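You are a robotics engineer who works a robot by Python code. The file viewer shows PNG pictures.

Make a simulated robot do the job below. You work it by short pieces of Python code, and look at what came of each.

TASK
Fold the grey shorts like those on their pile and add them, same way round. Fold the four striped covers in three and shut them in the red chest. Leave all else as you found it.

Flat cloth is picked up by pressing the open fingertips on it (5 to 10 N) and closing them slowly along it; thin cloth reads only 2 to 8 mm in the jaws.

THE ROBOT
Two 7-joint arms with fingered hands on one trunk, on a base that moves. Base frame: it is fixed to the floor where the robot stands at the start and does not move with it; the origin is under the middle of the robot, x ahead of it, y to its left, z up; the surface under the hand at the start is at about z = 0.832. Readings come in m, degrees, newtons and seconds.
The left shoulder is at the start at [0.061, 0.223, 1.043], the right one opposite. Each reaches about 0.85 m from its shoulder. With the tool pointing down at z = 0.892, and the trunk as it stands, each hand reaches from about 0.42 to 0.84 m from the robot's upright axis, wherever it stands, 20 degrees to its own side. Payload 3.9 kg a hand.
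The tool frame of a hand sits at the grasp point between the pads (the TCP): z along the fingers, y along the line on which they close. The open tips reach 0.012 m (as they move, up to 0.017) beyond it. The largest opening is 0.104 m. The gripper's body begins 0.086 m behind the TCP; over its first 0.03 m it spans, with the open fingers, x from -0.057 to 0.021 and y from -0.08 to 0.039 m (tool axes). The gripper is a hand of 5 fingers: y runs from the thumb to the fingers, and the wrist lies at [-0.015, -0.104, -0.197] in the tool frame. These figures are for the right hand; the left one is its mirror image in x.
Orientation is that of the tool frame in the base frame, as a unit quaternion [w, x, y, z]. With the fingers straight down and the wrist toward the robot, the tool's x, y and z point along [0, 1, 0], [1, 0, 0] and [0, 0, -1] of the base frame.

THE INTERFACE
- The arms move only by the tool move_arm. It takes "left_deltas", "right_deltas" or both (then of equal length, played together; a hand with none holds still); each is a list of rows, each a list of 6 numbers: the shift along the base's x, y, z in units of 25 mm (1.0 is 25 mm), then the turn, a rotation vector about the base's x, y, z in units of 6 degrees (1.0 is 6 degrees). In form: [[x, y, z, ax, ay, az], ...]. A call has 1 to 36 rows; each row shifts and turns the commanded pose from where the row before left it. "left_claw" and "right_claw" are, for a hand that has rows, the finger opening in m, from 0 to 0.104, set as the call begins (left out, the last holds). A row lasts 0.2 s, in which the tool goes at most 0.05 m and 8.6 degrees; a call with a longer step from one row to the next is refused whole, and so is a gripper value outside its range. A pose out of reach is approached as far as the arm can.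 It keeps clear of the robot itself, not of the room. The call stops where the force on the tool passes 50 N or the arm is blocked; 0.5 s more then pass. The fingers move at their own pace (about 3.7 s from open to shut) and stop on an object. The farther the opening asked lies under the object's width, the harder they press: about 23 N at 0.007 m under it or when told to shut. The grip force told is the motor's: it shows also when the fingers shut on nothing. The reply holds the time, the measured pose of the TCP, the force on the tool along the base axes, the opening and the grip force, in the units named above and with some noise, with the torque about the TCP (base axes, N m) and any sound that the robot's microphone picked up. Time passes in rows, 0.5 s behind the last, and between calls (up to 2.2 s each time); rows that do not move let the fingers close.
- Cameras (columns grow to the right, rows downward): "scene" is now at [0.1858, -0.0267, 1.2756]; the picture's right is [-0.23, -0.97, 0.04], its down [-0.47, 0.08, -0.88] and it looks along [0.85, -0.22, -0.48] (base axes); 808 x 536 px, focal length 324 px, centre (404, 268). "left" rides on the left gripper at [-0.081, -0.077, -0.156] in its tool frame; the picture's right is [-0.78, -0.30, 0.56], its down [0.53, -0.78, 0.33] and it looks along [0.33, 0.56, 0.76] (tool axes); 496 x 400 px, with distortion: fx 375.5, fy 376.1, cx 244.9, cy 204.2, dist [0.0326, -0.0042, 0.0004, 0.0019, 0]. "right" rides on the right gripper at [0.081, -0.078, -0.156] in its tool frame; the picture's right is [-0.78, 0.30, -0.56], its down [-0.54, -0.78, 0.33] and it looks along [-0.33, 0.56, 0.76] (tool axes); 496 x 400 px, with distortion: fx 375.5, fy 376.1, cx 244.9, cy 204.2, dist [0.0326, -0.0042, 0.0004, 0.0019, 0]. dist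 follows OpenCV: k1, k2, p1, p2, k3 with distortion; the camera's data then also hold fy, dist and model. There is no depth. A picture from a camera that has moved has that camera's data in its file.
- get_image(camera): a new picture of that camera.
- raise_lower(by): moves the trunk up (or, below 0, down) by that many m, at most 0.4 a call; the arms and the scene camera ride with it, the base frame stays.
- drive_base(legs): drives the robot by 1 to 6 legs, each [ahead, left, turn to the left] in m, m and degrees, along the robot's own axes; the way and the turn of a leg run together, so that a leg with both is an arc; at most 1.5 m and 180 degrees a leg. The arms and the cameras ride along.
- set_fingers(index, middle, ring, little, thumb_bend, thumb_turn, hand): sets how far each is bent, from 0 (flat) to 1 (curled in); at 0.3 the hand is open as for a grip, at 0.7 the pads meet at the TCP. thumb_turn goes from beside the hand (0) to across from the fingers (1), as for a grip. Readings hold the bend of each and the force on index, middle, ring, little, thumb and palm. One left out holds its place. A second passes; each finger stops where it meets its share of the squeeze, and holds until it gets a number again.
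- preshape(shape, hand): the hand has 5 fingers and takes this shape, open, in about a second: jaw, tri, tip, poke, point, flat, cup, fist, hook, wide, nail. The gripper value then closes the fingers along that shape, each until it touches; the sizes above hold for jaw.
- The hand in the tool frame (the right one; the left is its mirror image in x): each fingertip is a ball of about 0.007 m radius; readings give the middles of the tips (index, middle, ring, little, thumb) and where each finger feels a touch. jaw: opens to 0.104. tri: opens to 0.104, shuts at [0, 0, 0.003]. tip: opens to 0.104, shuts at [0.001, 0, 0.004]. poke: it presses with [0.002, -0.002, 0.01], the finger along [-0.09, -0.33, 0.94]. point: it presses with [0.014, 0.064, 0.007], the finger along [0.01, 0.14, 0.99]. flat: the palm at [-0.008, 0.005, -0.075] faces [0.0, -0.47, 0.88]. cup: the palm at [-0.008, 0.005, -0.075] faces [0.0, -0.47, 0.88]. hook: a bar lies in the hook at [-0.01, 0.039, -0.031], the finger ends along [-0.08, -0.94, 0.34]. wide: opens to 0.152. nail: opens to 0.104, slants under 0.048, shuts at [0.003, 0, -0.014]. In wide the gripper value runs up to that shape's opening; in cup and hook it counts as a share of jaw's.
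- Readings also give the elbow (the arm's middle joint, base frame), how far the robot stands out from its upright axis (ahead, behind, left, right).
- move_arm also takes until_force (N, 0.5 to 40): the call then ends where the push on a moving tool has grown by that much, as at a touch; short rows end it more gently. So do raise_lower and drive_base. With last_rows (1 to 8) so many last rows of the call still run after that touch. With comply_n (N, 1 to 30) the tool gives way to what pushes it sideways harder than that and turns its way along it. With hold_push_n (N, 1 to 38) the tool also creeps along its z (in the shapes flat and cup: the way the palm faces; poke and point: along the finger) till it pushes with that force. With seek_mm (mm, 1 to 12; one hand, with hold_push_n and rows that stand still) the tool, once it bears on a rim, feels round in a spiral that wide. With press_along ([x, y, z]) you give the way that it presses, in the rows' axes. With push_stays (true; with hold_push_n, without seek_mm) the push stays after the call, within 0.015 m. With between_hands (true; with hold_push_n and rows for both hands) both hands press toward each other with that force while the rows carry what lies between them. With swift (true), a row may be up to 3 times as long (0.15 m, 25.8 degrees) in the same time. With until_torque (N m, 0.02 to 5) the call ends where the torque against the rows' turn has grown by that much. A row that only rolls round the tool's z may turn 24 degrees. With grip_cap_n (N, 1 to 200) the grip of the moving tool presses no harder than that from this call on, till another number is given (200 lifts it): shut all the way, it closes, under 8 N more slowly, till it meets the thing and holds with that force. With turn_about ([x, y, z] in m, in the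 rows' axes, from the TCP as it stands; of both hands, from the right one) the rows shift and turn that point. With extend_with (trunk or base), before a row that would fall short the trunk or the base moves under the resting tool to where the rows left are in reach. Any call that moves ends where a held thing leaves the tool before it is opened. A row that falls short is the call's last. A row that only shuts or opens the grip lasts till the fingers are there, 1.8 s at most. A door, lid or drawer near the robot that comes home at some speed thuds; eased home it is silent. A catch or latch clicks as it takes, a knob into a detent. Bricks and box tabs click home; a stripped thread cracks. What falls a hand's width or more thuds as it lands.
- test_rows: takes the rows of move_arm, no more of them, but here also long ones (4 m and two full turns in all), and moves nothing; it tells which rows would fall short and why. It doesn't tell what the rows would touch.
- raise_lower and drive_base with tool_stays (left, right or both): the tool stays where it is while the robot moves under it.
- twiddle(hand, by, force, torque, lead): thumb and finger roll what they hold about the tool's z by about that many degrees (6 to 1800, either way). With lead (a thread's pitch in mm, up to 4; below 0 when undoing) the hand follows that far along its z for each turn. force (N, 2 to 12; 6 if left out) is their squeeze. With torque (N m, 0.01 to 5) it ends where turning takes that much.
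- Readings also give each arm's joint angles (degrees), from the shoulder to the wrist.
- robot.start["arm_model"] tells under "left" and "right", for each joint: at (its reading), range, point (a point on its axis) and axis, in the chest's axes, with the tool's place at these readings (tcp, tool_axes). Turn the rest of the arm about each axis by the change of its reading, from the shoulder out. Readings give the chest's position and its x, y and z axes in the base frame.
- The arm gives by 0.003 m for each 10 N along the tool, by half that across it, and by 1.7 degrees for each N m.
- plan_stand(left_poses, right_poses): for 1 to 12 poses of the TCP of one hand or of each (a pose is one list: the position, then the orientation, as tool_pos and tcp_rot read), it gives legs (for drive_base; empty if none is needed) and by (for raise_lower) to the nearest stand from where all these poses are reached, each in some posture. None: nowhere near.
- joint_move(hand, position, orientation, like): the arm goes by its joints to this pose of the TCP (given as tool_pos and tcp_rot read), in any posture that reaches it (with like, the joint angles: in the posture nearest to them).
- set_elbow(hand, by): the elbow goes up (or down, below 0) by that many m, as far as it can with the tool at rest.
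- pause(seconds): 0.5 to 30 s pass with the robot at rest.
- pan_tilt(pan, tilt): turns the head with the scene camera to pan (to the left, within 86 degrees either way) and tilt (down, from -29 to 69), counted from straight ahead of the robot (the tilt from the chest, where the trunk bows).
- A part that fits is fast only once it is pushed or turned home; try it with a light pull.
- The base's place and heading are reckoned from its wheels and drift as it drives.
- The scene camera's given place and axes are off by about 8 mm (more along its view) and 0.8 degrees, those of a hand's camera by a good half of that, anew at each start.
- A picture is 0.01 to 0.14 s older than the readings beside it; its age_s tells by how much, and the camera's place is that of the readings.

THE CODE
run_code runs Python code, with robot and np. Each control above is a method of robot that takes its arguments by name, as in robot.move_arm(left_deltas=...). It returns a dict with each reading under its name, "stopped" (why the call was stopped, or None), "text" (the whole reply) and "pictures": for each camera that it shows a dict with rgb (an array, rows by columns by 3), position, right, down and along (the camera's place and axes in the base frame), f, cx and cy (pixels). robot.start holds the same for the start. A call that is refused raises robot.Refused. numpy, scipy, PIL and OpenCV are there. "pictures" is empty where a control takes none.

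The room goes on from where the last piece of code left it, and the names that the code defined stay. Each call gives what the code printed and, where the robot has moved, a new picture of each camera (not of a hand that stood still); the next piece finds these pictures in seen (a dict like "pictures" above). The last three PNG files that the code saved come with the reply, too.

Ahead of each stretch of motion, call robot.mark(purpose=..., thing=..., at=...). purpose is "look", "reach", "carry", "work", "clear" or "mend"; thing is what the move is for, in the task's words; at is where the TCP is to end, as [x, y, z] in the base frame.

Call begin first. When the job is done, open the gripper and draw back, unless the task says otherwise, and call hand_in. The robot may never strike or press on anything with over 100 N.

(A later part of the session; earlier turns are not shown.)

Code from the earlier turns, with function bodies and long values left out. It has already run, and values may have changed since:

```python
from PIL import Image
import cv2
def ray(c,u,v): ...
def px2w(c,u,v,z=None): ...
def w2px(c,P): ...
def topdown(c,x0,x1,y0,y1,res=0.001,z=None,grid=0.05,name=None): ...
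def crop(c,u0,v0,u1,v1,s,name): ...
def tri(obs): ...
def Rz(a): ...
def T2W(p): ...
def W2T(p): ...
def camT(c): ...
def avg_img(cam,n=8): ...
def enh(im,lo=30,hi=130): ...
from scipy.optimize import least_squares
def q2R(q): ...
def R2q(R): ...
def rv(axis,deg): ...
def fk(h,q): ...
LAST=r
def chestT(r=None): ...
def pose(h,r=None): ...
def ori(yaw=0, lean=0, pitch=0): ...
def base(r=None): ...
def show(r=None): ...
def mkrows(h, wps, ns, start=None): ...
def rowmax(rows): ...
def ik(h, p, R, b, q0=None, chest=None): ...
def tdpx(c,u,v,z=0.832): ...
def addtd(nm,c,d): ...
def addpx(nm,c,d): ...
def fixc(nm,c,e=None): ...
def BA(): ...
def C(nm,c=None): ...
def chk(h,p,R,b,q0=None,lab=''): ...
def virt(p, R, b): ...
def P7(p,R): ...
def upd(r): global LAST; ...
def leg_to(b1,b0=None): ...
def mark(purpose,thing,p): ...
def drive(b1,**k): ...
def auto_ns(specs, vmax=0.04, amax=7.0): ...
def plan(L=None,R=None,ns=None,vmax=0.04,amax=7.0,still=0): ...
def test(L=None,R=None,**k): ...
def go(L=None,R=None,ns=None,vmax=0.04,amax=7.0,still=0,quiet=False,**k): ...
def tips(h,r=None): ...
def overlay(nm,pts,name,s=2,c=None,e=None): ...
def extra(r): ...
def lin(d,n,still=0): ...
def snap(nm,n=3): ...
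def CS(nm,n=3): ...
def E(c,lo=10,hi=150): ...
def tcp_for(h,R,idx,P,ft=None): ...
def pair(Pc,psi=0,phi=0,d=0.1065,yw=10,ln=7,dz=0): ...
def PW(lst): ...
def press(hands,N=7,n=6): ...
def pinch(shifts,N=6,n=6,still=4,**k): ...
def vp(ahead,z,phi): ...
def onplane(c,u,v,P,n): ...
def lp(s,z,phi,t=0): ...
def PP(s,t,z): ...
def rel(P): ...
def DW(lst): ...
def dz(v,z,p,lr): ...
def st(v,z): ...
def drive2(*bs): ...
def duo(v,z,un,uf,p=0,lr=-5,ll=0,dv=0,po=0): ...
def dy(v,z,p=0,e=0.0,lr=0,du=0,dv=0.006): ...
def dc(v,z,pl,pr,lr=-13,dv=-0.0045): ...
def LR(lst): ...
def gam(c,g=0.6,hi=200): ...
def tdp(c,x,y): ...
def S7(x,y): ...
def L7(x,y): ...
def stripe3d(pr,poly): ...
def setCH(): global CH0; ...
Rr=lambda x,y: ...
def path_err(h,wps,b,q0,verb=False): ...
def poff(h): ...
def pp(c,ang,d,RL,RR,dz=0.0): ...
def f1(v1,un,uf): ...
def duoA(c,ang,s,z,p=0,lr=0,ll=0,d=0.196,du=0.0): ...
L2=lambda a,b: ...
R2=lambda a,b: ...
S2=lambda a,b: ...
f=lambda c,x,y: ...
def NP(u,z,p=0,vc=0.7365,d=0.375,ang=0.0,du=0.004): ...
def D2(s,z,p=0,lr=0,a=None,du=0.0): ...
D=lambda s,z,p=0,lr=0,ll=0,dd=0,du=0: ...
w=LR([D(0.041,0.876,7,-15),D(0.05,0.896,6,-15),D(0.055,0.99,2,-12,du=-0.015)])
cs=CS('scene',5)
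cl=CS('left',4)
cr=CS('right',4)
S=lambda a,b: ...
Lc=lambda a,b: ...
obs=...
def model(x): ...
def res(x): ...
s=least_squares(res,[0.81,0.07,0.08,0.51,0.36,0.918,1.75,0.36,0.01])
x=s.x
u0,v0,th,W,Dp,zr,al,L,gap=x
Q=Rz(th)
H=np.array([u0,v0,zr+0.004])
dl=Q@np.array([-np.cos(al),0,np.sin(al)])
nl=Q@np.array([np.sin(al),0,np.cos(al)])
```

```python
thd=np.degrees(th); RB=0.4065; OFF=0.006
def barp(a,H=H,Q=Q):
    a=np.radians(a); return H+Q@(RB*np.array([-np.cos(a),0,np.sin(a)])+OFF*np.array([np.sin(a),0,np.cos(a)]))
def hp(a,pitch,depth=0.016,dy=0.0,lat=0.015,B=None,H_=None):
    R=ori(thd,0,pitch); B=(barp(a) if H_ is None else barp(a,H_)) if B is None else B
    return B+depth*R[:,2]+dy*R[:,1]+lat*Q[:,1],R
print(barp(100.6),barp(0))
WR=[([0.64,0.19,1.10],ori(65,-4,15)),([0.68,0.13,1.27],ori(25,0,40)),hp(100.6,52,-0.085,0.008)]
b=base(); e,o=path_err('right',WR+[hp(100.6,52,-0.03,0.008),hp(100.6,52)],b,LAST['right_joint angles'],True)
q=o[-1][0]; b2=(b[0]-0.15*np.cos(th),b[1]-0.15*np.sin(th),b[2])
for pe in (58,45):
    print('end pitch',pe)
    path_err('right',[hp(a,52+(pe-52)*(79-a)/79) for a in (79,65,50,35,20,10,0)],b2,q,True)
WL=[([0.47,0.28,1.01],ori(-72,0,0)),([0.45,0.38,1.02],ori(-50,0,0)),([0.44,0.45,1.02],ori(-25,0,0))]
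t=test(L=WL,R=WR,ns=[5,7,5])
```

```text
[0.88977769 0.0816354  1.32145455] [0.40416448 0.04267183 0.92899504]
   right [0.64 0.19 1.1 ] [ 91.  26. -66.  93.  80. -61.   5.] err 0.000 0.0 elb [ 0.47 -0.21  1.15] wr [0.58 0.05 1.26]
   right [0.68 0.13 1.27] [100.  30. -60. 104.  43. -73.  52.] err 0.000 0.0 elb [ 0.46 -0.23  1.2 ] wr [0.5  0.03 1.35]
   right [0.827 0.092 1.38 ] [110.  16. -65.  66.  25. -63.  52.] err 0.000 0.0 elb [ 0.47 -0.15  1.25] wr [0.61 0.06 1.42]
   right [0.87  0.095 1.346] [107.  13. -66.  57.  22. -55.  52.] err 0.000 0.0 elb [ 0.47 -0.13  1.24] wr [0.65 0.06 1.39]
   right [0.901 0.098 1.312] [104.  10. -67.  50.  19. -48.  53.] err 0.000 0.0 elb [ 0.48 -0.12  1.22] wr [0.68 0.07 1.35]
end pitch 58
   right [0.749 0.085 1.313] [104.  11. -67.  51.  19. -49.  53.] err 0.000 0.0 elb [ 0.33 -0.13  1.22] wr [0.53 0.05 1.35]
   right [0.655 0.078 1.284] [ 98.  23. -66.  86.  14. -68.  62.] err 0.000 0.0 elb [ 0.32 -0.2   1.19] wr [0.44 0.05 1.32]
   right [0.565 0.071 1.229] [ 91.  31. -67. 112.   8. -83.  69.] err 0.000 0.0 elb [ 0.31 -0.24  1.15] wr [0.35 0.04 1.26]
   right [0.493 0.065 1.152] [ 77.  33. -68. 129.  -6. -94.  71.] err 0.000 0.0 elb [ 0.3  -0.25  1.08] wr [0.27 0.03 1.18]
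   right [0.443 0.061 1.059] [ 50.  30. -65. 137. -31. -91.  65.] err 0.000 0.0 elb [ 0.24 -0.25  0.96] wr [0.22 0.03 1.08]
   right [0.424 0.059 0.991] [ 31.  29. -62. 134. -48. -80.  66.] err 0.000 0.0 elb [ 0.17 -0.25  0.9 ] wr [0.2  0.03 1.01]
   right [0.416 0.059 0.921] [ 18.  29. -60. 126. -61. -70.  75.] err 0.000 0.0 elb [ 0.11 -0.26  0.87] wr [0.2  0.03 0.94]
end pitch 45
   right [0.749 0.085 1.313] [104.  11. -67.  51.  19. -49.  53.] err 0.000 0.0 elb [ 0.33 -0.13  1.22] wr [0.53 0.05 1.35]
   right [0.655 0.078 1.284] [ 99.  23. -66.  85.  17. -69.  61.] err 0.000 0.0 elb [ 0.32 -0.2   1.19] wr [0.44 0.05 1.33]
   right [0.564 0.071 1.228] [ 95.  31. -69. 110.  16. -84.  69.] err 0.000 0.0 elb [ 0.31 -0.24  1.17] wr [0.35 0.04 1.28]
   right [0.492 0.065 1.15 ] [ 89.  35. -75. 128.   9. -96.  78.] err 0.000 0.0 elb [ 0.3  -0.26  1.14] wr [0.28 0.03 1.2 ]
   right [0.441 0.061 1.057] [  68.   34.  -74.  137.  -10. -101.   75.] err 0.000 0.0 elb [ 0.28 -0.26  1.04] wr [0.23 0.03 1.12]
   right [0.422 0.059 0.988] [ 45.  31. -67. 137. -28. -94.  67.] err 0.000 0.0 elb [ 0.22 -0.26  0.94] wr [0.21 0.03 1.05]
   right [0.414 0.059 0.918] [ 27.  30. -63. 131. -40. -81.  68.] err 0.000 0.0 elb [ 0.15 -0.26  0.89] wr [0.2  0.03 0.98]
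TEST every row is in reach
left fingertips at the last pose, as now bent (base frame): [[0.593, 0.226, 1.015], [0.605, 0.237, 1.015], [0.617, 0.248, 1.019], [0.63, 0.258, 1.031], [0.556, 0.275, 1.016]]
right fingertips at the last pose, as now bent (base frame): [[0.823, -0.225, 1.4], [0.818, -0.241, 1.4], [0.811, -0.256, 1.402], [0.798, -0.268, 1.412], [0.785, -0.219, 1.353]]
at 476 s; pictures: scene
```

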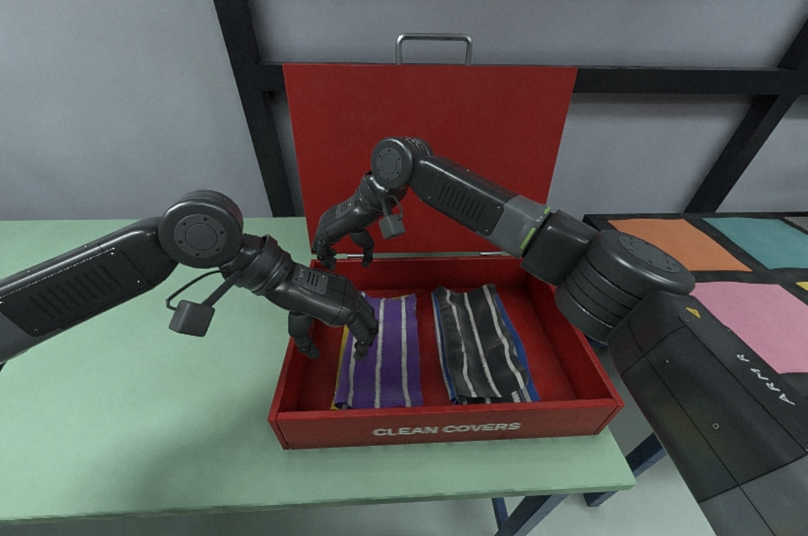

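```python
mark('reach','red chest lid handle',hp(100.6,52)[0])
r=go(L=WL,R=WR,ns=[5,7,5],right_claw=0.04)
cs=CS('scene',4); cr=CS('right',4)
im=cv2.resize(np.ascontiguousarray(gam(cr,0.8,220)['rgb']),None,fx=3,fy=3,interpolation=cv2.INTER_CUBIC)
Bc=barp(100.6)
for P in [Bc+Q[:,1]*s_ for s_ in (-0.059,0,0.059)]+[Bc-dl*0.04+Q[:,1]*s_ for s_ in (-0.059,0.059)]:
    uv=w2px(cr,P); cv2.circle(im,(int(uv[0]*3+1),int(uv[1]*3+1)),4,(0,0,255),-1)
Image.fromarray(im).save('r.png'); print(tips('right'))
```

```text
t 480.1 stopped None base [0.106 0.106 5.9  ]
  left [0.44   0.4505 1.0187] y [ 0.9  -0.43 -0.  ] z [-0.  0. -1.] F [-0.1 -0.2  0.1] w 0.0452 gf 0.1 ff [0.0, 0.0, 0.1, 0.0, 0.0, 0.1] elb [0.09 0.66 1.16] q [82.4, 90.1, -65.3, 129.1, 93.0, -64.3, 9.6]
  right [0.827  0.093  1.3796] y [0.61 0.05 0.79] z [ 0.78  0.06 -0.62] F [-0.7  0.1 -0.1] w 0.0406 gf 0.1 ff [0.0, 0.1, 0.0, 0.0, 0.1, 0.0] elb [ 0.46 -0.16  1.26] q [111.8, 15.8, -68.9, 64.6, 27.1, -61.4, 53.5]
  >> ["left joints allow a turn about the tool's z of: [190.0, -150.0]", "right joints allow a turn about the tool's z of: [60.0, -70.0]"]
[[0.84646909 0.10103435 1.39806061]
 [0.84692584 0.0835155  1.39752088]
 [0.8479825  0.06724823 1.40062721]
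 [0.83936573 0.05121614 1.41025806]
 [0.81238205 0.09140373 1.35566468]]
at 480 s; pictures: scene, right, left, r.png
```

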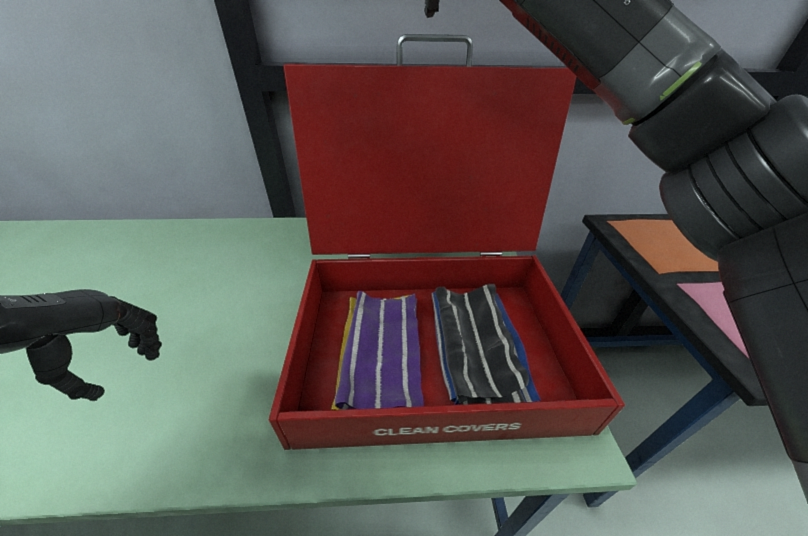

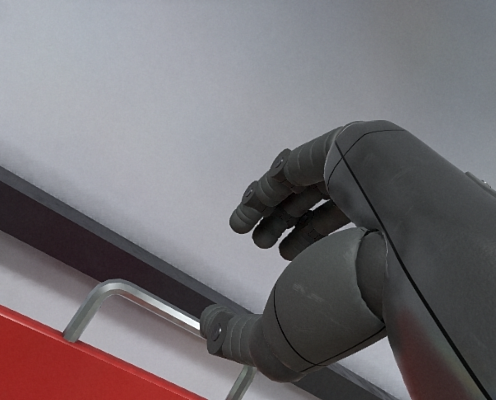

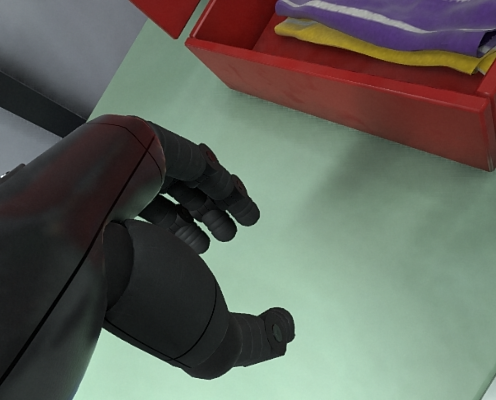

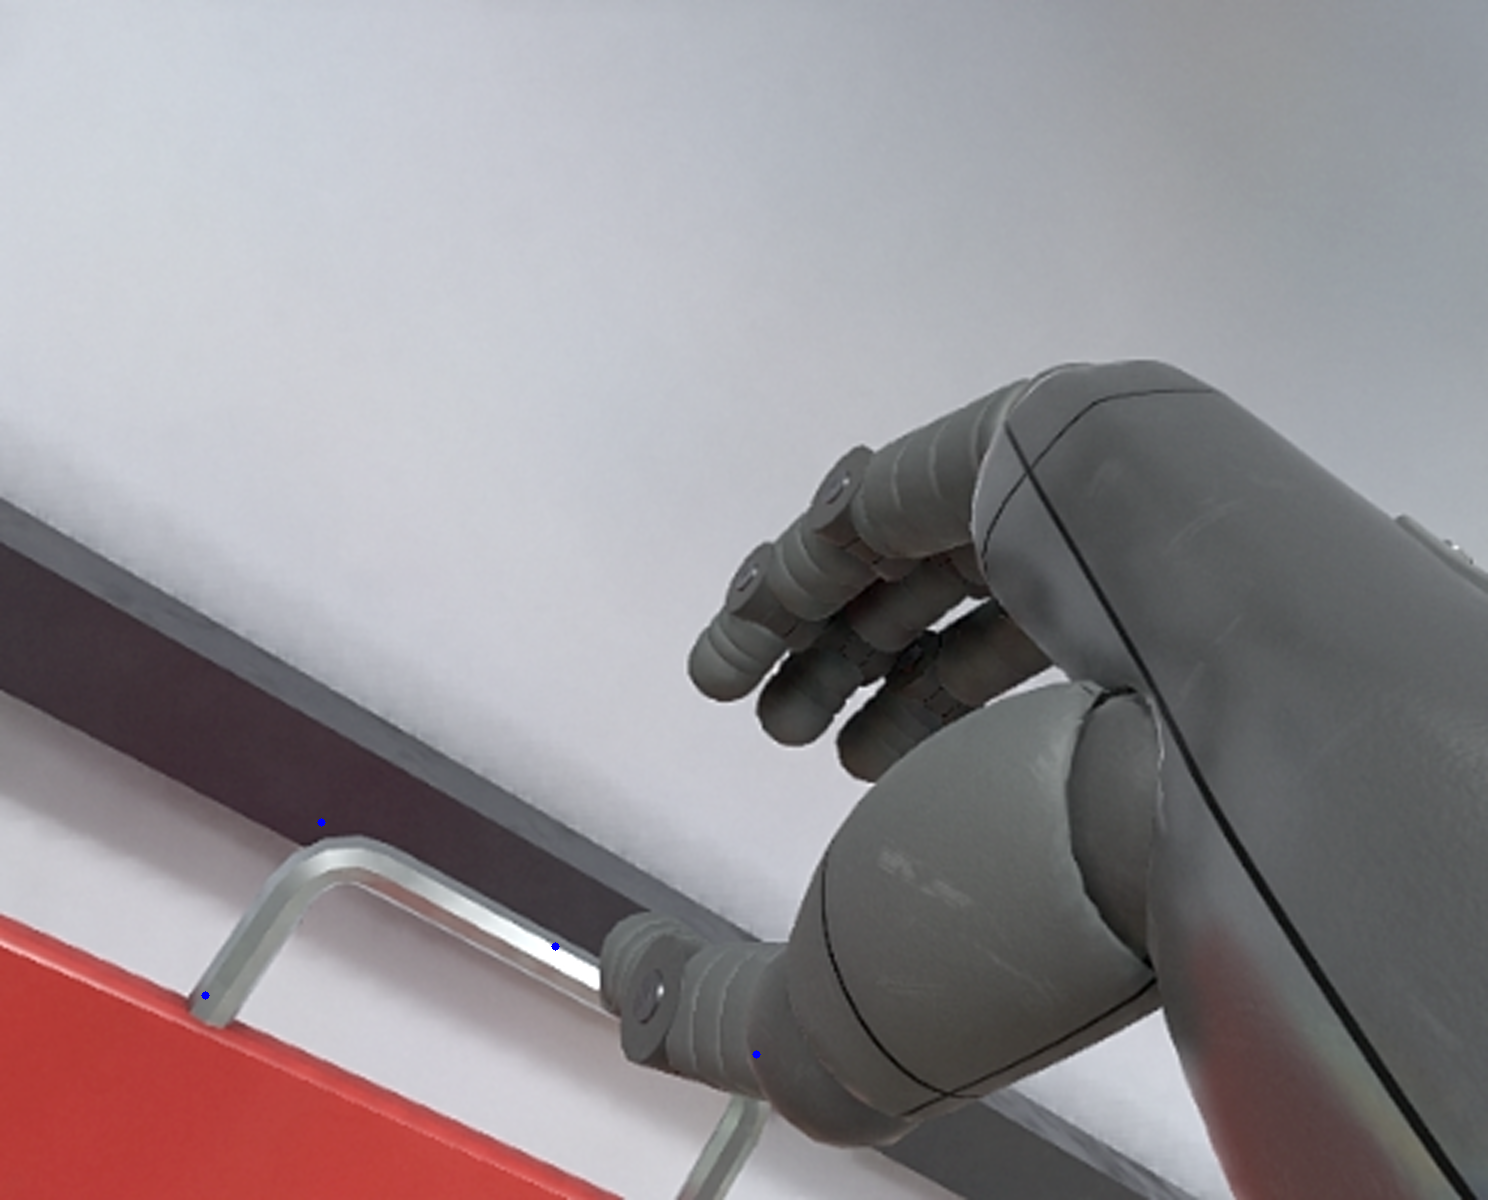

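```python
crop(gam(cs,0.8,220),380,20,490,80,10,'s.png')
g=cs['rgb'].astype(float)
print([ (y,int(g[y,425:445].mean())) for y in range(32,44)])
P1,e1=tri([(cs,399.3,65.0),(cr,208/3-0.33,1016/3-0.33)]); P2,e2=tri([(cs,399.3,37.3),(cr,320/3-0.33,838/3-0.33)])
print(P1,e1,P2,e2,'model',Bc+Q[:,1]*0.059)
```

```text
[(32, 115), (33, 115), (34, 89), (35, 84), (36, 89), (37, 83), (38, 63), (39, 61), (40, 60), (41, 78), (42, 111), (43, 111)]
[0.86724248 0.13865624 1.28463835] [array([ 0.4, -0.1]), array([-1.2, -0.3])] [0.87556005 0.13971518 1.32230225] [array([ 0.1, -0.1]), array([-0.3, -0.1])] model [0.88505894 0.14044639 1.32145455]
at 480 s; pictures: s.png
```

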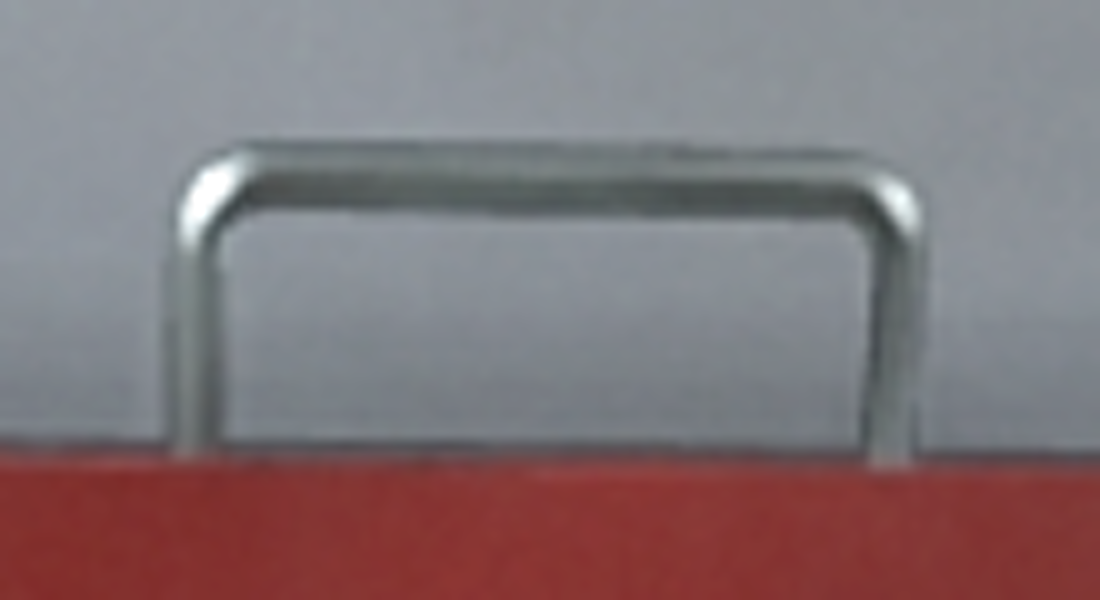

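```python
B0=P2-Q[:,1]*0.059; rel=Q.T@(B0-H); OFF=0.003
RB=np.sqrt(rel[0]**2+rel[2]**2-OFF**2); a0=np.degrees(np.arctan2(rel[2],-rel[0])-np.arctan2(OFF,RB)); print(B0,rel,RB,a0,barp(a0))
mark('reach','red chest lid handle',hp(a0,52,0.015)[0])
r=go(R=[hp(a0,52,-0.025,0.007),hp(a0,52,0.004,0.007)],ns=[3,3],quiet=True)
print(np.round(W2T(r['right_force']),1),r['right_finger forces'])
r=go(R=[hp(a0,52,0.015,0.004),hp(a0,52,0.015,0.0)],ns=[3,3],still=3,right_claw=0.0)
print(tips('right'))
cr=CS('right',4); crop(gam(cr,0.8,220),60,100,400,400,4,'r.png')
```

```text
[0.8802788  0.08090418 1.32230225] [7.11468933e-02 3.08357714e-05 3.99307215e-01] 0.4055849265646586 99.67891091322998 [0.88028126 0.08087344 1.32230225]
  >> ["right joints allow a turn about the tool's z of: [50.0, -30.0]"]
[-0.5 -0.1  0.3] [0.0, 0.0, 0.1, 0.1, 0.1, 0.0]
t 484.5 stopped None base [0.106 0.105 5.9  ]
  left [0.4407 0.4502 1.0191] y [ 0.9  -0.43 -0.  ] z [-0. -0. -1.] F [ 0.1 -0.2 -0.1] w 0.0452 gf 0.1 ff [0.1, 0.0, 0.1, 0.0, 0.0, 0.0] elb [0.09 0.66 1.16] q [82.0, 90.0, -65.6, 128.9, 92.8, -63.8, 9.5]
  right [0.892  0.0952 1.3146] y [0.61 0.05 0.79] z [ 0.79  0.06 -0.61] F [ 2.4 -0.   3.1] w 0.0 gf 23.2 ff [17.6, 2.7, 2.0, 5.9, 22.7, 0.0] elb [ 0.47 -0.13  1.23] q [105.5, 11.8, -71.6, 52.7, 21.1, -49.0, 56.4]
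  >> ['left_mean force: [-0.07, -0.15, -0.05]', 'right_mean force: [2.3, -0.79, 3.79]', 'right_touch: [[0.0082, 0.0025, -0.0069], [-0.0084, 0.0007, -0.0016], [-0.0273, 0.0016, -0.005], [-0.0419, 0.0047, -0.0112], [0.0007, -0.0048, -0.0062]]', "right joints allow a turn about the tool's z of: [50.0, -30.0]"]
[[0.8968552  0.10369419 1.31546328]
 [0.89419364 0.08591543 1.31326971]
 [0.89748628 0.06815476 1.31938258]
 [0.8904762  0.05280176 1.32798281]
 [0.88928946 0.09602825 1.30777608]]
at 485 s; pictures: scene, right, r.png
```

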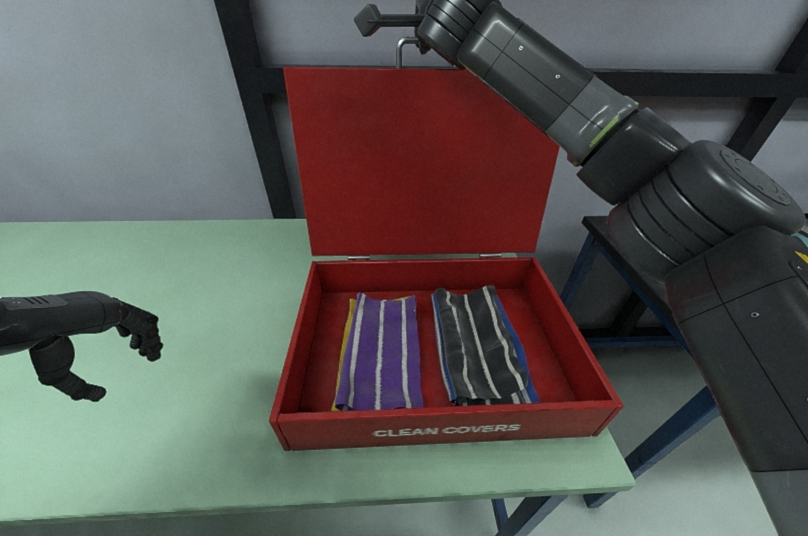

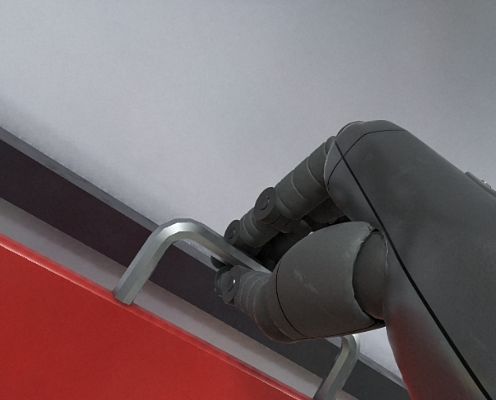

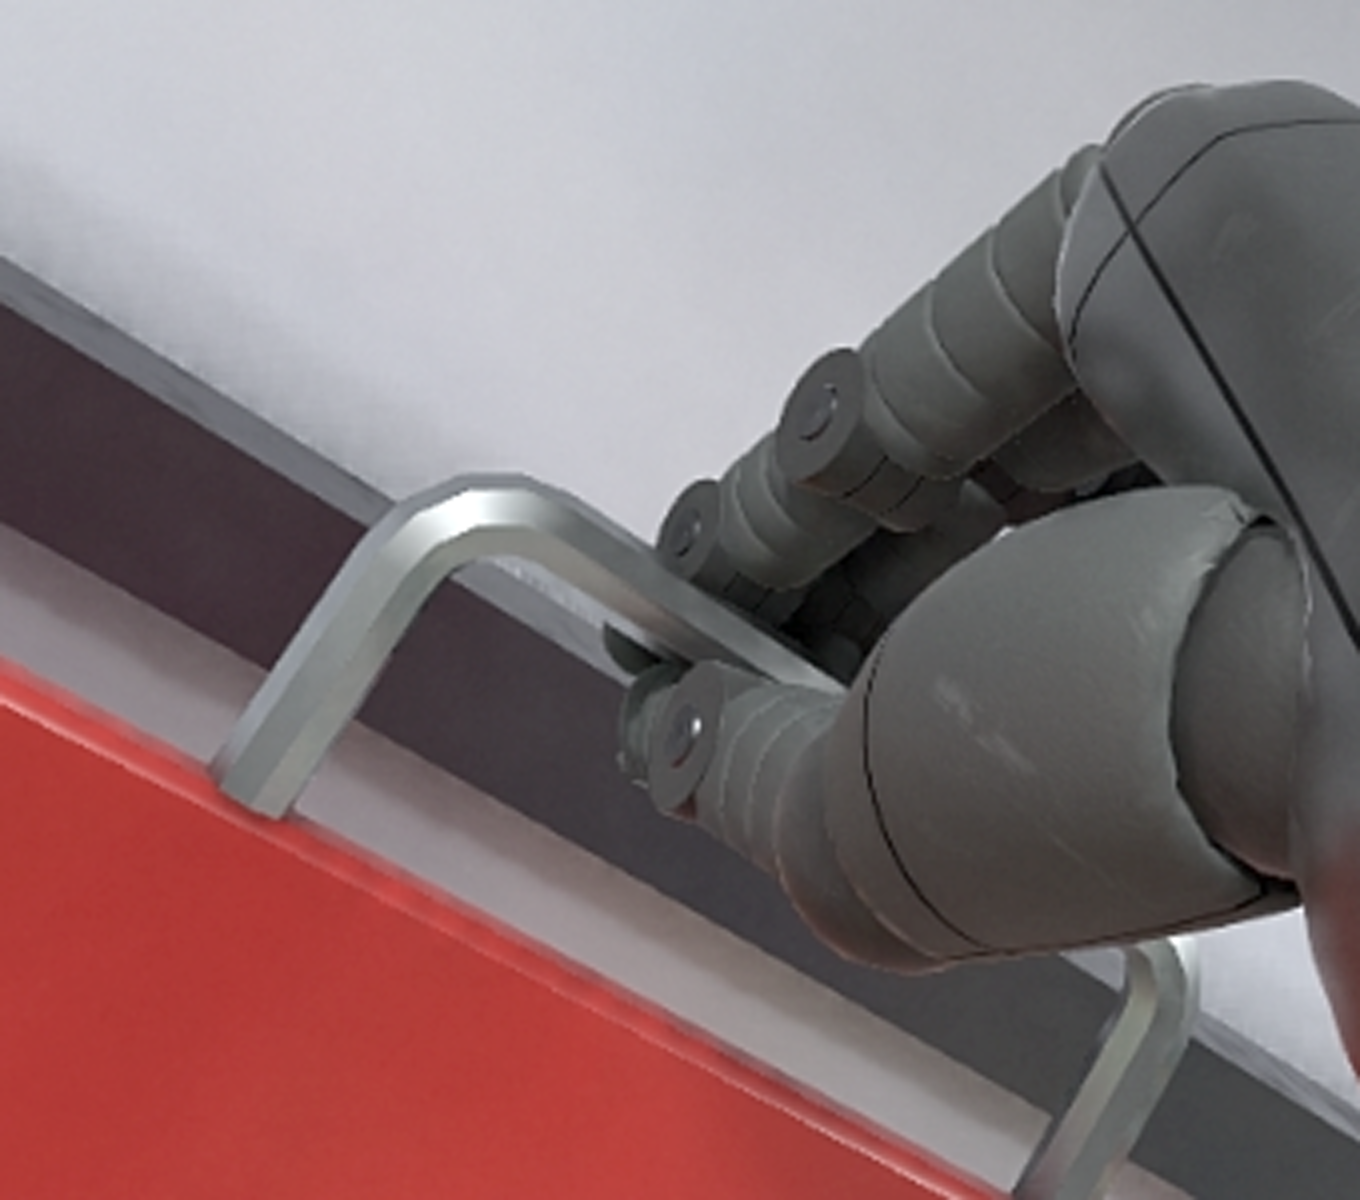

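```python
print(base(), pose('right'))
print(H, thd, RB, OFF, a0)
r=robot.get_image(camera='scene')
from PIL import Image
Image.fromarray(r['pictures']['scene']['rgb']).save('s0.png')
r2=robot.get_image(camera='right')
Image.fromarray(r2['pictures']['right']['rgb']).save('r0.png')
print(r['text'])
```

```text
[0.10568568 0.10547051 5.9       ] (array([0.89199727, 0.0951786 , 1.3146    ]), array([[-0.07902182,  0.61076926,  0.78785561],
       [ 0.99685647,  0.05295068,  0.05893563],
       [-0.00572142,  0.79003616, -0.61303354]]))
[0.80936228 0.0751832  0.92299504] 4.587345263830666 0.4055849265646586 0.003 99.67891091322998
taken
at 485 s; pictures: s0.png, r0.png
```

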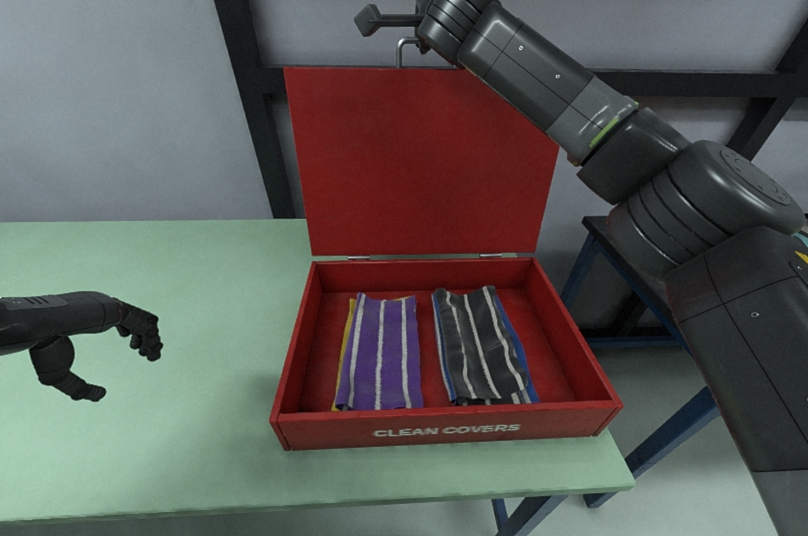

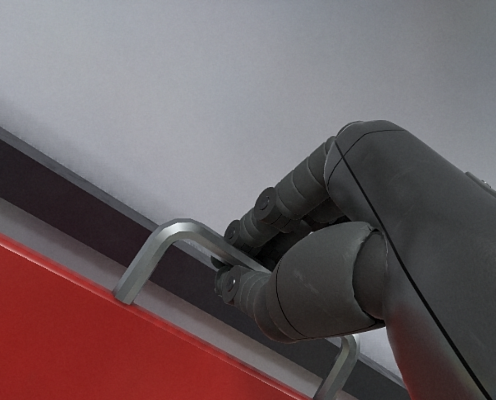

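```python
pN,RN=pose('right'); B0=barp(a0)
print('bar in tool', RN.T@(B0-pN))
offT=RN.T@(pN-B0)
def lp(a,pitch=52,H_=None):
    R=ori(thd,0,pitch); B=barp(a) if H_ is None else barp(a,H_)
    return B+R@offT,R
print(LAST.keys())
q0=[v for k,v in LAST.items() if 'joint' in k]
print(q0)
print(LAST['text'])
test(R=[lp(a) for a in np.linspace(a0,76,7)[1:]],ns=[2]*6)
```

```text
bar in tool [-0.01337843 -0.00182819 -0.01479535]
dict_keys(['stopped', 'text', 'clock', 'left_tool_pos', 'left_tcp_rot', 'left_force', 'left_mean force', 'left_wrist_torque', 'left_gripper_width', 'left_gripper_force', 'left_shape', 'left_bend', 'left_finger forces', 'left_fingertips', 'left_joint angles', 'left_elbow', 'right_tool_pos', 'right_tcp_rot', 'right_force', 'right_mean force', 'right_wrist_torque', 'right_gripper_width', 'right_gripper_force', 'right_shape', 'right_bend', 'right_finger forces', 'right_fingertips', 'right_touch', 'right_joint angles', 'right_elbow', "right joints allow a turn about the tool's z of", 'trunk travel left (down, up)', 'robot x, y, heading', 'stands out', 'chest position', 'chest axes', 'head pan, tilt', 'pictures'])
[[82.0, 90.0, -65.6, 128.9, 92.8, -63.8, 9.5], [105.5, 11.8, -71.6, 52.7, 21.1, -49.0, 56.4], [50.0, -30.0]]
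clock: 484.5
left_tool_pos: [0.5773, 0.2523, 1.0191]
left_tcp_rot: [0.0, 0.931, 0.365, -0.002]
left_force: [0.0, -0.2, -0.1]
left_mean force: [-0.07, -0.15, -0.05]
left_wrist_torque: [0.03, 0.0, 0.02]
left_gripper_width: 0.0452
left_gripper_force: 0.1
left_shape: jaw
left_bend: [0.52, 0.52, 0.53, 0.52, 0.52, 1.0]
left_finger forces: [0.1, 0.0, 0.1, 0.0, 0.0, 0.0]
left_fingertips: [[-0.0051, 0.0293, 0.0039], [0.0107, 0.0299, 0.004], [0.0271, 0.03, -0.0002], [0.043, 0.0319, -0.0119], [0.0003, -0.0311, 0.003]]
left_joint angles: [82.0, 90.0, -65.6, 128.9, 92.8, -63.8, 9.5]
left_elbow: [0.332, 0.573, 1.161]
right_tool_pos: [0.8627, -0.2459, 1.3146]
right_tcp_rot: [0.356, 0.723, 0.532, 0.258]
right_force: [2.2, -0.9, 3.1]
right_mean force: [2.3, -0.79, 3.79]
right_wrist_torque: [-0.16, 0.06, -0.03]
right_gripper_width: 0.0
right_gripper_force: 23.2
right_shape: jaw
right_bend: [0.69, 0.72, 0.71, 0.7, 0.7, 1.0]
right_finger forces: [17.6, 2.7, 2.0, 5.9, 22.7, 0.0]
right_fingertips: [[0.0081, 0.0041, 0.0038], [-0.0094, -0.0002, 0.002], [-0.0274, 0.0057, -0.0002], [-0.0422, 0.0074, -0.0119], [0.0011, -0.007, 0.0021]]
right_touch: [[0.0082, 0.0025, -0.0069], [-0.0084, 0.0007, -0.0016], [-0.0273, 0.0016, -0.005], [-0.0419, 0.0047, -0.0112], [0.0007, -0.0048, -0.0062]]
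right_joint angles: [105.5, 11.8, -71.6, 52.7, 21.1, -49.0, 56.4]
right_elbow: [0.389, -0.299, 1.232]
right joints allow a turn about the tool's z of: [50.0, -30.0]
trunk travel left (down, up): [-0.27, 0.121]
robot x, y, heading: [0.1375, 0.0582, -16.1]
stands out: [0.8, 0.38, 0.62, 0.35]
chest position: [0.1248, 0.0613, 1.1575]
chest axes: [[0.9593, -0.2774, -0.0539], [0.2777, 0.9607, -0.0015], [0.0522, -0.0135, 0.9985]]
head pan, tilt: [-3.9, 35.9]
TEST every row is in reach
right fingertips at the last pose, as now bent (base frame): [[0.711, -0.189, 1.309], [0.702, -0.205, 1.307], [0.698, -0.221, 1.312], [0.686, -0.233, 1.321], [0.701, -0.193, 1.301]]
at 485 s; pictures: scene
```

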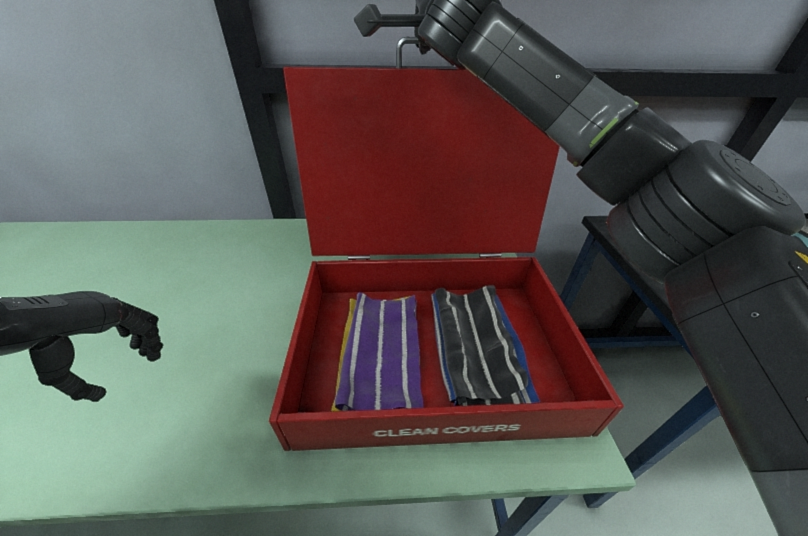

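```python
mark('work','lid of the red chest',lp(76)[0])
A=[98.5,96.5,94,91.5,89,86.5,84,81.5,79,77,76]
r=go(R=[lp(a) for a in A],ns=[1]*len(A),still=2)
print(r['right_mean force'],r['right_wrist_torque'],r['right_touch'])
```

```text
t 487.9 stopped None base [0.106 0.105 5.9  ]
  left [0.4404 0.45   1.0193] y [ 0.9  -0.43  0.  ] z [-0. -0. -1.] F [-0.  -0.2  0. ] w 0.0452 gf 0.1 ff [0.0, 0.0, 0.1, 0.0, 0.0, 0.1] elb [0.09 0.66 1.16] q [82.3, 90.0, -65.4, 128.8, 93.2, -64.1, 9.4]
  right [0.7244 0.0826 1.3085] y [0.62 0.05 0.79] z [ 0.78  0.06 -0.62] F [ 0.  -1.1  0.3] w 0.0 gf 22.9 ff [16.3, 0.0, 1.2, 5.6, 25.3, 0.1] elb [ 0.46 -0.22  1.22] q [105.3, 28.0, -69.3, 100.4, 22.0, -80.5, 66.1]
  >> ['left_mean force: [-0.08, -0.14, -0.07]', 'right_mean force: [-0.44, -0.49, 0.74]', 'right_touch: [[0.0077, 0.0025, -0.011], -, [-0.028, 0.0006, -0.0067], [-0.0413, 0.003, -0.0123], [0.0012, -0.0057, -0.0081]]', "right joints allow a turn about the tool's z of: [130.0, -180.0]"]
[-0.44, -0.49, 0.74] [-0.13, 0.01, 0.04] [[0.0077, 0.0025, -0.011], None, [-0.028, 0.0006, -0.0067], [-0.0413, 0.003, -0.0123], [0.0012, -0.0057, -0.0081]]
at 488 s; pictures: scene, right
```

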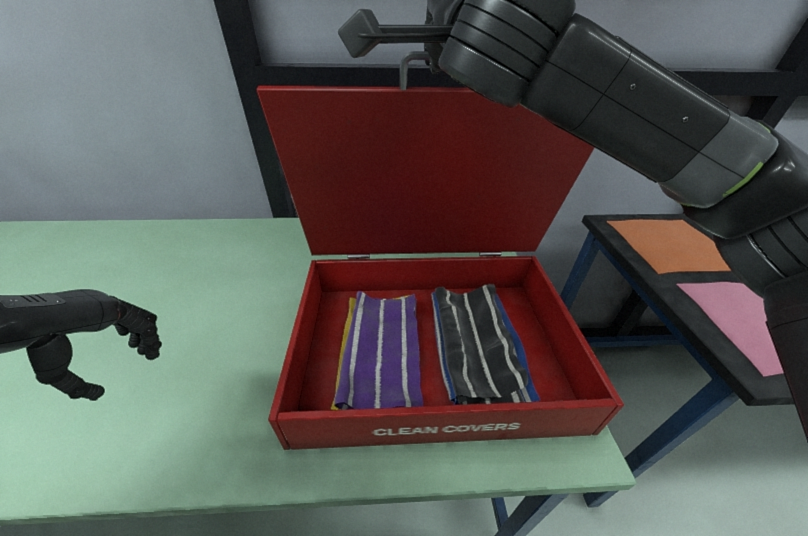

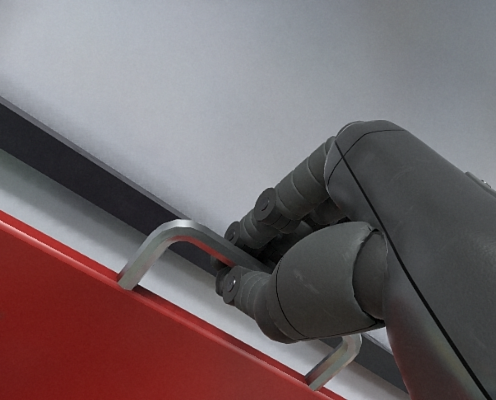

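```python
b=base(); q0=LAST['right_joint angles']
for d in [0.15,0.18,0.21]:
    b1=np.array([b[0]-d*np.cos(th),b[1]-d*np.sin(th),b[2]])
    print(d,b1)
    wps=[lp(a) for a in [76,60,45,30,15,0]]
    p,R=wps[-1]
    wps.append((p-0.05*R[:,2],R))
    try:
        w,o=path_err('right',wps,b1,q0,True)
    except Exception as e: print(e)
```

```text
0.15 [-0.04383381  0.09347369  5.9       ]
   right [0.726 0.082 1.31 ] [104.  15. -70.  61.  20. -54.  57.] err 0.000 0.0 elb [ 0.33 -0.16  1.22] wr [0.51 0.05 1.35]
   right [0.621 0.074 1.268] [ 99.  27. -69.  95.  16. -73.  66.] err 0.000 0.0 elb [ 0.32 -0.22  1.19] wr [0.4  0.04 1.31]
   right [0.537 0.067 1.204] [ 93.  33. -72. 118.  10. -87.  74.] err 0.000 0.0 elb [ 0.31 -0.26  1.16] wr [0.32 0.03 1.24]
   right [0.472 0.062 1.121] [ 78.  34. -73. 133.  -4. -98.  76.] err 0.000 0.0 elb [ 0.3  -0.26  1.09] wr [0.25 0.03 1.16]
   right [0.431 0.058 1.023] [ 49.  32. -69. 137. -30. -93.  68.] err 0.000 0.0 elb [ 0.24 -0.26  0.96] wr [0.21 0.03 1.06]
   right [0.417 0.057 0.918] [ 28.  32. -67. 129. -50. -79.  75.] err 0.000 0.0 elb [ 0.15 -0.27  0.9 ] wr [0.2  0.02 0.96]
   right [0.377 0.054 0.949] [ 17.  28. -59. 138. -53. -77.  62.] err 0.000 0.0 elb [ 0.1  -0.25  0.87] wr [0.16 0.02 0.99]
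0.18 [-0.07373771  0.09107433  5.9       ]
   right [0.726 0.082 1.31 ] [105.  10. -70.  49.  21. -47.  55.] err 0.000 0.0 elb [ 0.3  -0.13  1.23] wr [0.51 0.05 1.35]
   right [0.621 0.074 1.268] [ 98.  25. -69.  88.  15. -68.  64.] err 0.000 0.0 elb [ 0.29 -0.21  1.19] wr [0.4  0.04 1.31]
   right [0.537 0.067 1.204] [ 91.  32. -70. 112.   9. -82.  72.] err 0.000 0.0 elb [ 0.28 -0.25  1.15] wr [0.32 0.03 1.24]
   right [0.472 0.062 1.121] [ 77.  34. -71. 128.  -5. -92.  75.] err 0.000 0.0 elb [ 0.27 -0.26  1.08] wr [0.25 0.03 1.16]
   right [0.431 0.058 1.023] [ 53.  33. -69. 132. -27. -90.  71.] err 0.000 0.0 elb [ 0.22 -0.26  0.97] wr [0.21 0.03 1.06]
   right [0.417 0.057 0.918] [ 33.  33. -67. 125. -46. -77.  77.] err 0.000 0.0 elb [ 0.14 -0.27  0.91] wr [0.2  0.02 0.96]
   right [0.377 0.054 0.949] [ 23.  29. -59. 134. -48. -77.  65.] err 0.000 0.0 elb [ 0.1  -0.25  0.88] wr [0.16 0.02 0.99]
0.21 [-0.1036416   0.08867497  5.9       ]
   right [0.726 0.082 1.31 ] [107.   3. -70.  31.  25. -37.  49.] err 0.000 0.0 elb [ 0.26 -0.09  1.24] wr [0.51 0.05 1.35]
   right [0.621 0.074 1.268] [ 98.  22. -68.  80.  14. -63.  62.] err 0.000 0.0 elb [ 0.27 -0.2   1.18] wr [0.4  0.04 1.31]
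   right [0.537 0.067 1.204] [ 89.  30. -68. 106.   8. -78.  70.] err 0.000 0.0 elb [ 0.26 -0.24  1.14] wr [0.32 0.03 1.24]
   right [0.472 0.062 1.121] [ 76.  33. -69. 122.  -5. -86.  73.] err 0.000 0.0 elb [ 0.24 -0.26  1.08] wr [0.25 0.03 1.16]
   right [0.431 0.058 1.023] [ 55.  33. -68. 127. -24. -85.  73.] err 0.000 0.0 elb [ 0.19 -0.27  0.98] wr [0.21 0.03 1.06]
   right [0.417 0.057 0.918] [ 37.  32. -67. 120. -42. -75.  79.] err 0.000 0.0 elb [ 0.13 -0.27  0.92] wr [0.2  0.02 0.96]
   right [0.377 0.054 0.949] [ 28.  29. -59. 130. -44. -76.  67.] err 0.000 0.0 elb [ 0.09 -0.26  0.89] wr [0.16 0.02 0.99]
at 488 s; pictures: none, as the robot has not moved
```

```python
b=base(); d=0.17
b1=np.array([b[0]-d*np.cos(th),b[1]-d*np.sin(th),b[2]])
mark('work','lid of the red chest',lp(76)[0])
r=drive(b1,tool_stays='right'); show(); extra(r)
print(r['right_wrist_torque'])
```

```text
t 492.7 stopped None base [-0.064  0.088  6.   ]
  left [0.2672 0.4365 1.0192] y [ 0.91 -0.42 -0.  ] z [-0. -0. -1.] F [-0.1 -0.1  0. ] w 0.0452 gf 0.0 ff [0.2, 0.0, 0.0, 0.1, 0.0, 0.0] elb [-0.08  0.64  1.16] q [82.5, 90.0, -65.2, 128.9, 93.3, -64.4, 9.5]
  right [0.7215 0.0838 1.3077] y [0.62 0.05 0.79] z [ 0.78  0.07 -0.62] F [-0.2 -1.3  1.2] w 0.0 gf 22.7 ff [12.9, 0.0, 1.5, 4.1, 22.6, 0.2] elb [ 0.3  -0.14  1.23] q [105.5, 11.4, -71.7, 51.8, 21.6, -48.5, 56.3]
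  >> ['right_touch: [[0.0076, 0.0033, -0.0118], -, [-0.0277, 0.0011, -0.0078], [-0.042, 0.0028, -0.0118], [0.0004, -0.0059, -0.007]]']
[-0.05, 0.05, 0.06]
at 493 s; pictures: scene, left
```

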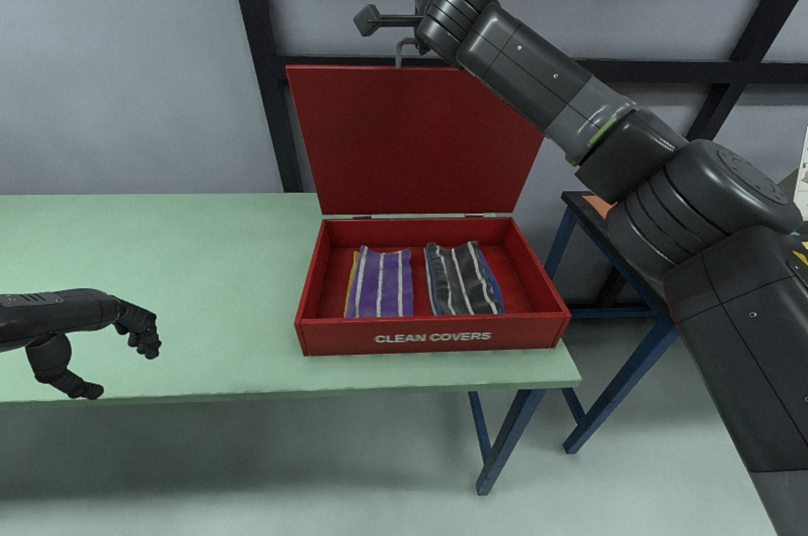

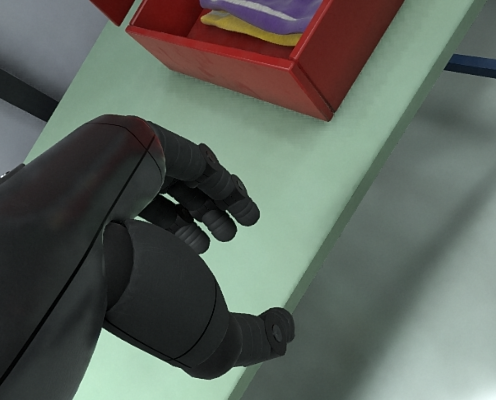

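```python
c=CS('scene',4)
print(obs if not callable(obs) else 'fn')
for k in ['s','sol','res','xs','x']:
    if k in globals(): print(k,type(globals()[k]), getattr(globals()[k],'x',None))
x0=[H[0],H[1],th,0.508,0.358,0.919,np.radians(76),0.366,0.01]
M=model(x0)
for k,v in M.items(): print(k,np.round(v,3),np.round(w2px(c,v),1))
crop(c,275,195,375,365,7,'a.png'); crop(c,490,195,590,365,7,'b.png')
```

```text
{'FL': (267.6, 419.6), 'FR': (624.1, 404.6), 'BL': (310.6, 259.2), 'BR': (534.8, 255.8), 'fl': (283.4, 449.6), 'fr': (597.6, 434.4), 'TL': (282.1, 63.4), 'TR': (577.4, 66.9), 'LB': (311.2, 253.2)}
s <class 'scipy.optimize._optimize.OptimizeResult'> [0.80936228 0.0751832  0.08006428 0.50823013 0.3581204  0.91899504
 1.75604767 0.36566665 0.01194829]
res <class 'function'> None
x <class 'numpy.ndarray'> None
FL [0.432 0.3   0.919] [294.8 322.8]
FR [ 0.473 -0.207  0.919] [571.  315.3]
BL [0.789 0.328 0.919] [323.3 219.1]
BR [ 0.83  -0.178  0.919] [512.3 216.8]
fl [0.432 0.3   0.821] [304.6 355.6]
fr [ 0.473 -0.207  0.821] [554.7 347.7]
TL [0.701 0.321 1.278] [286.4  65.3]
TR [ 0.741 -0.185  1.278] [572.6  68.2]
LB [0.787 0.328 0.933] [322.4 215. ]
at 493 s; pictures: a.png, b.png
```

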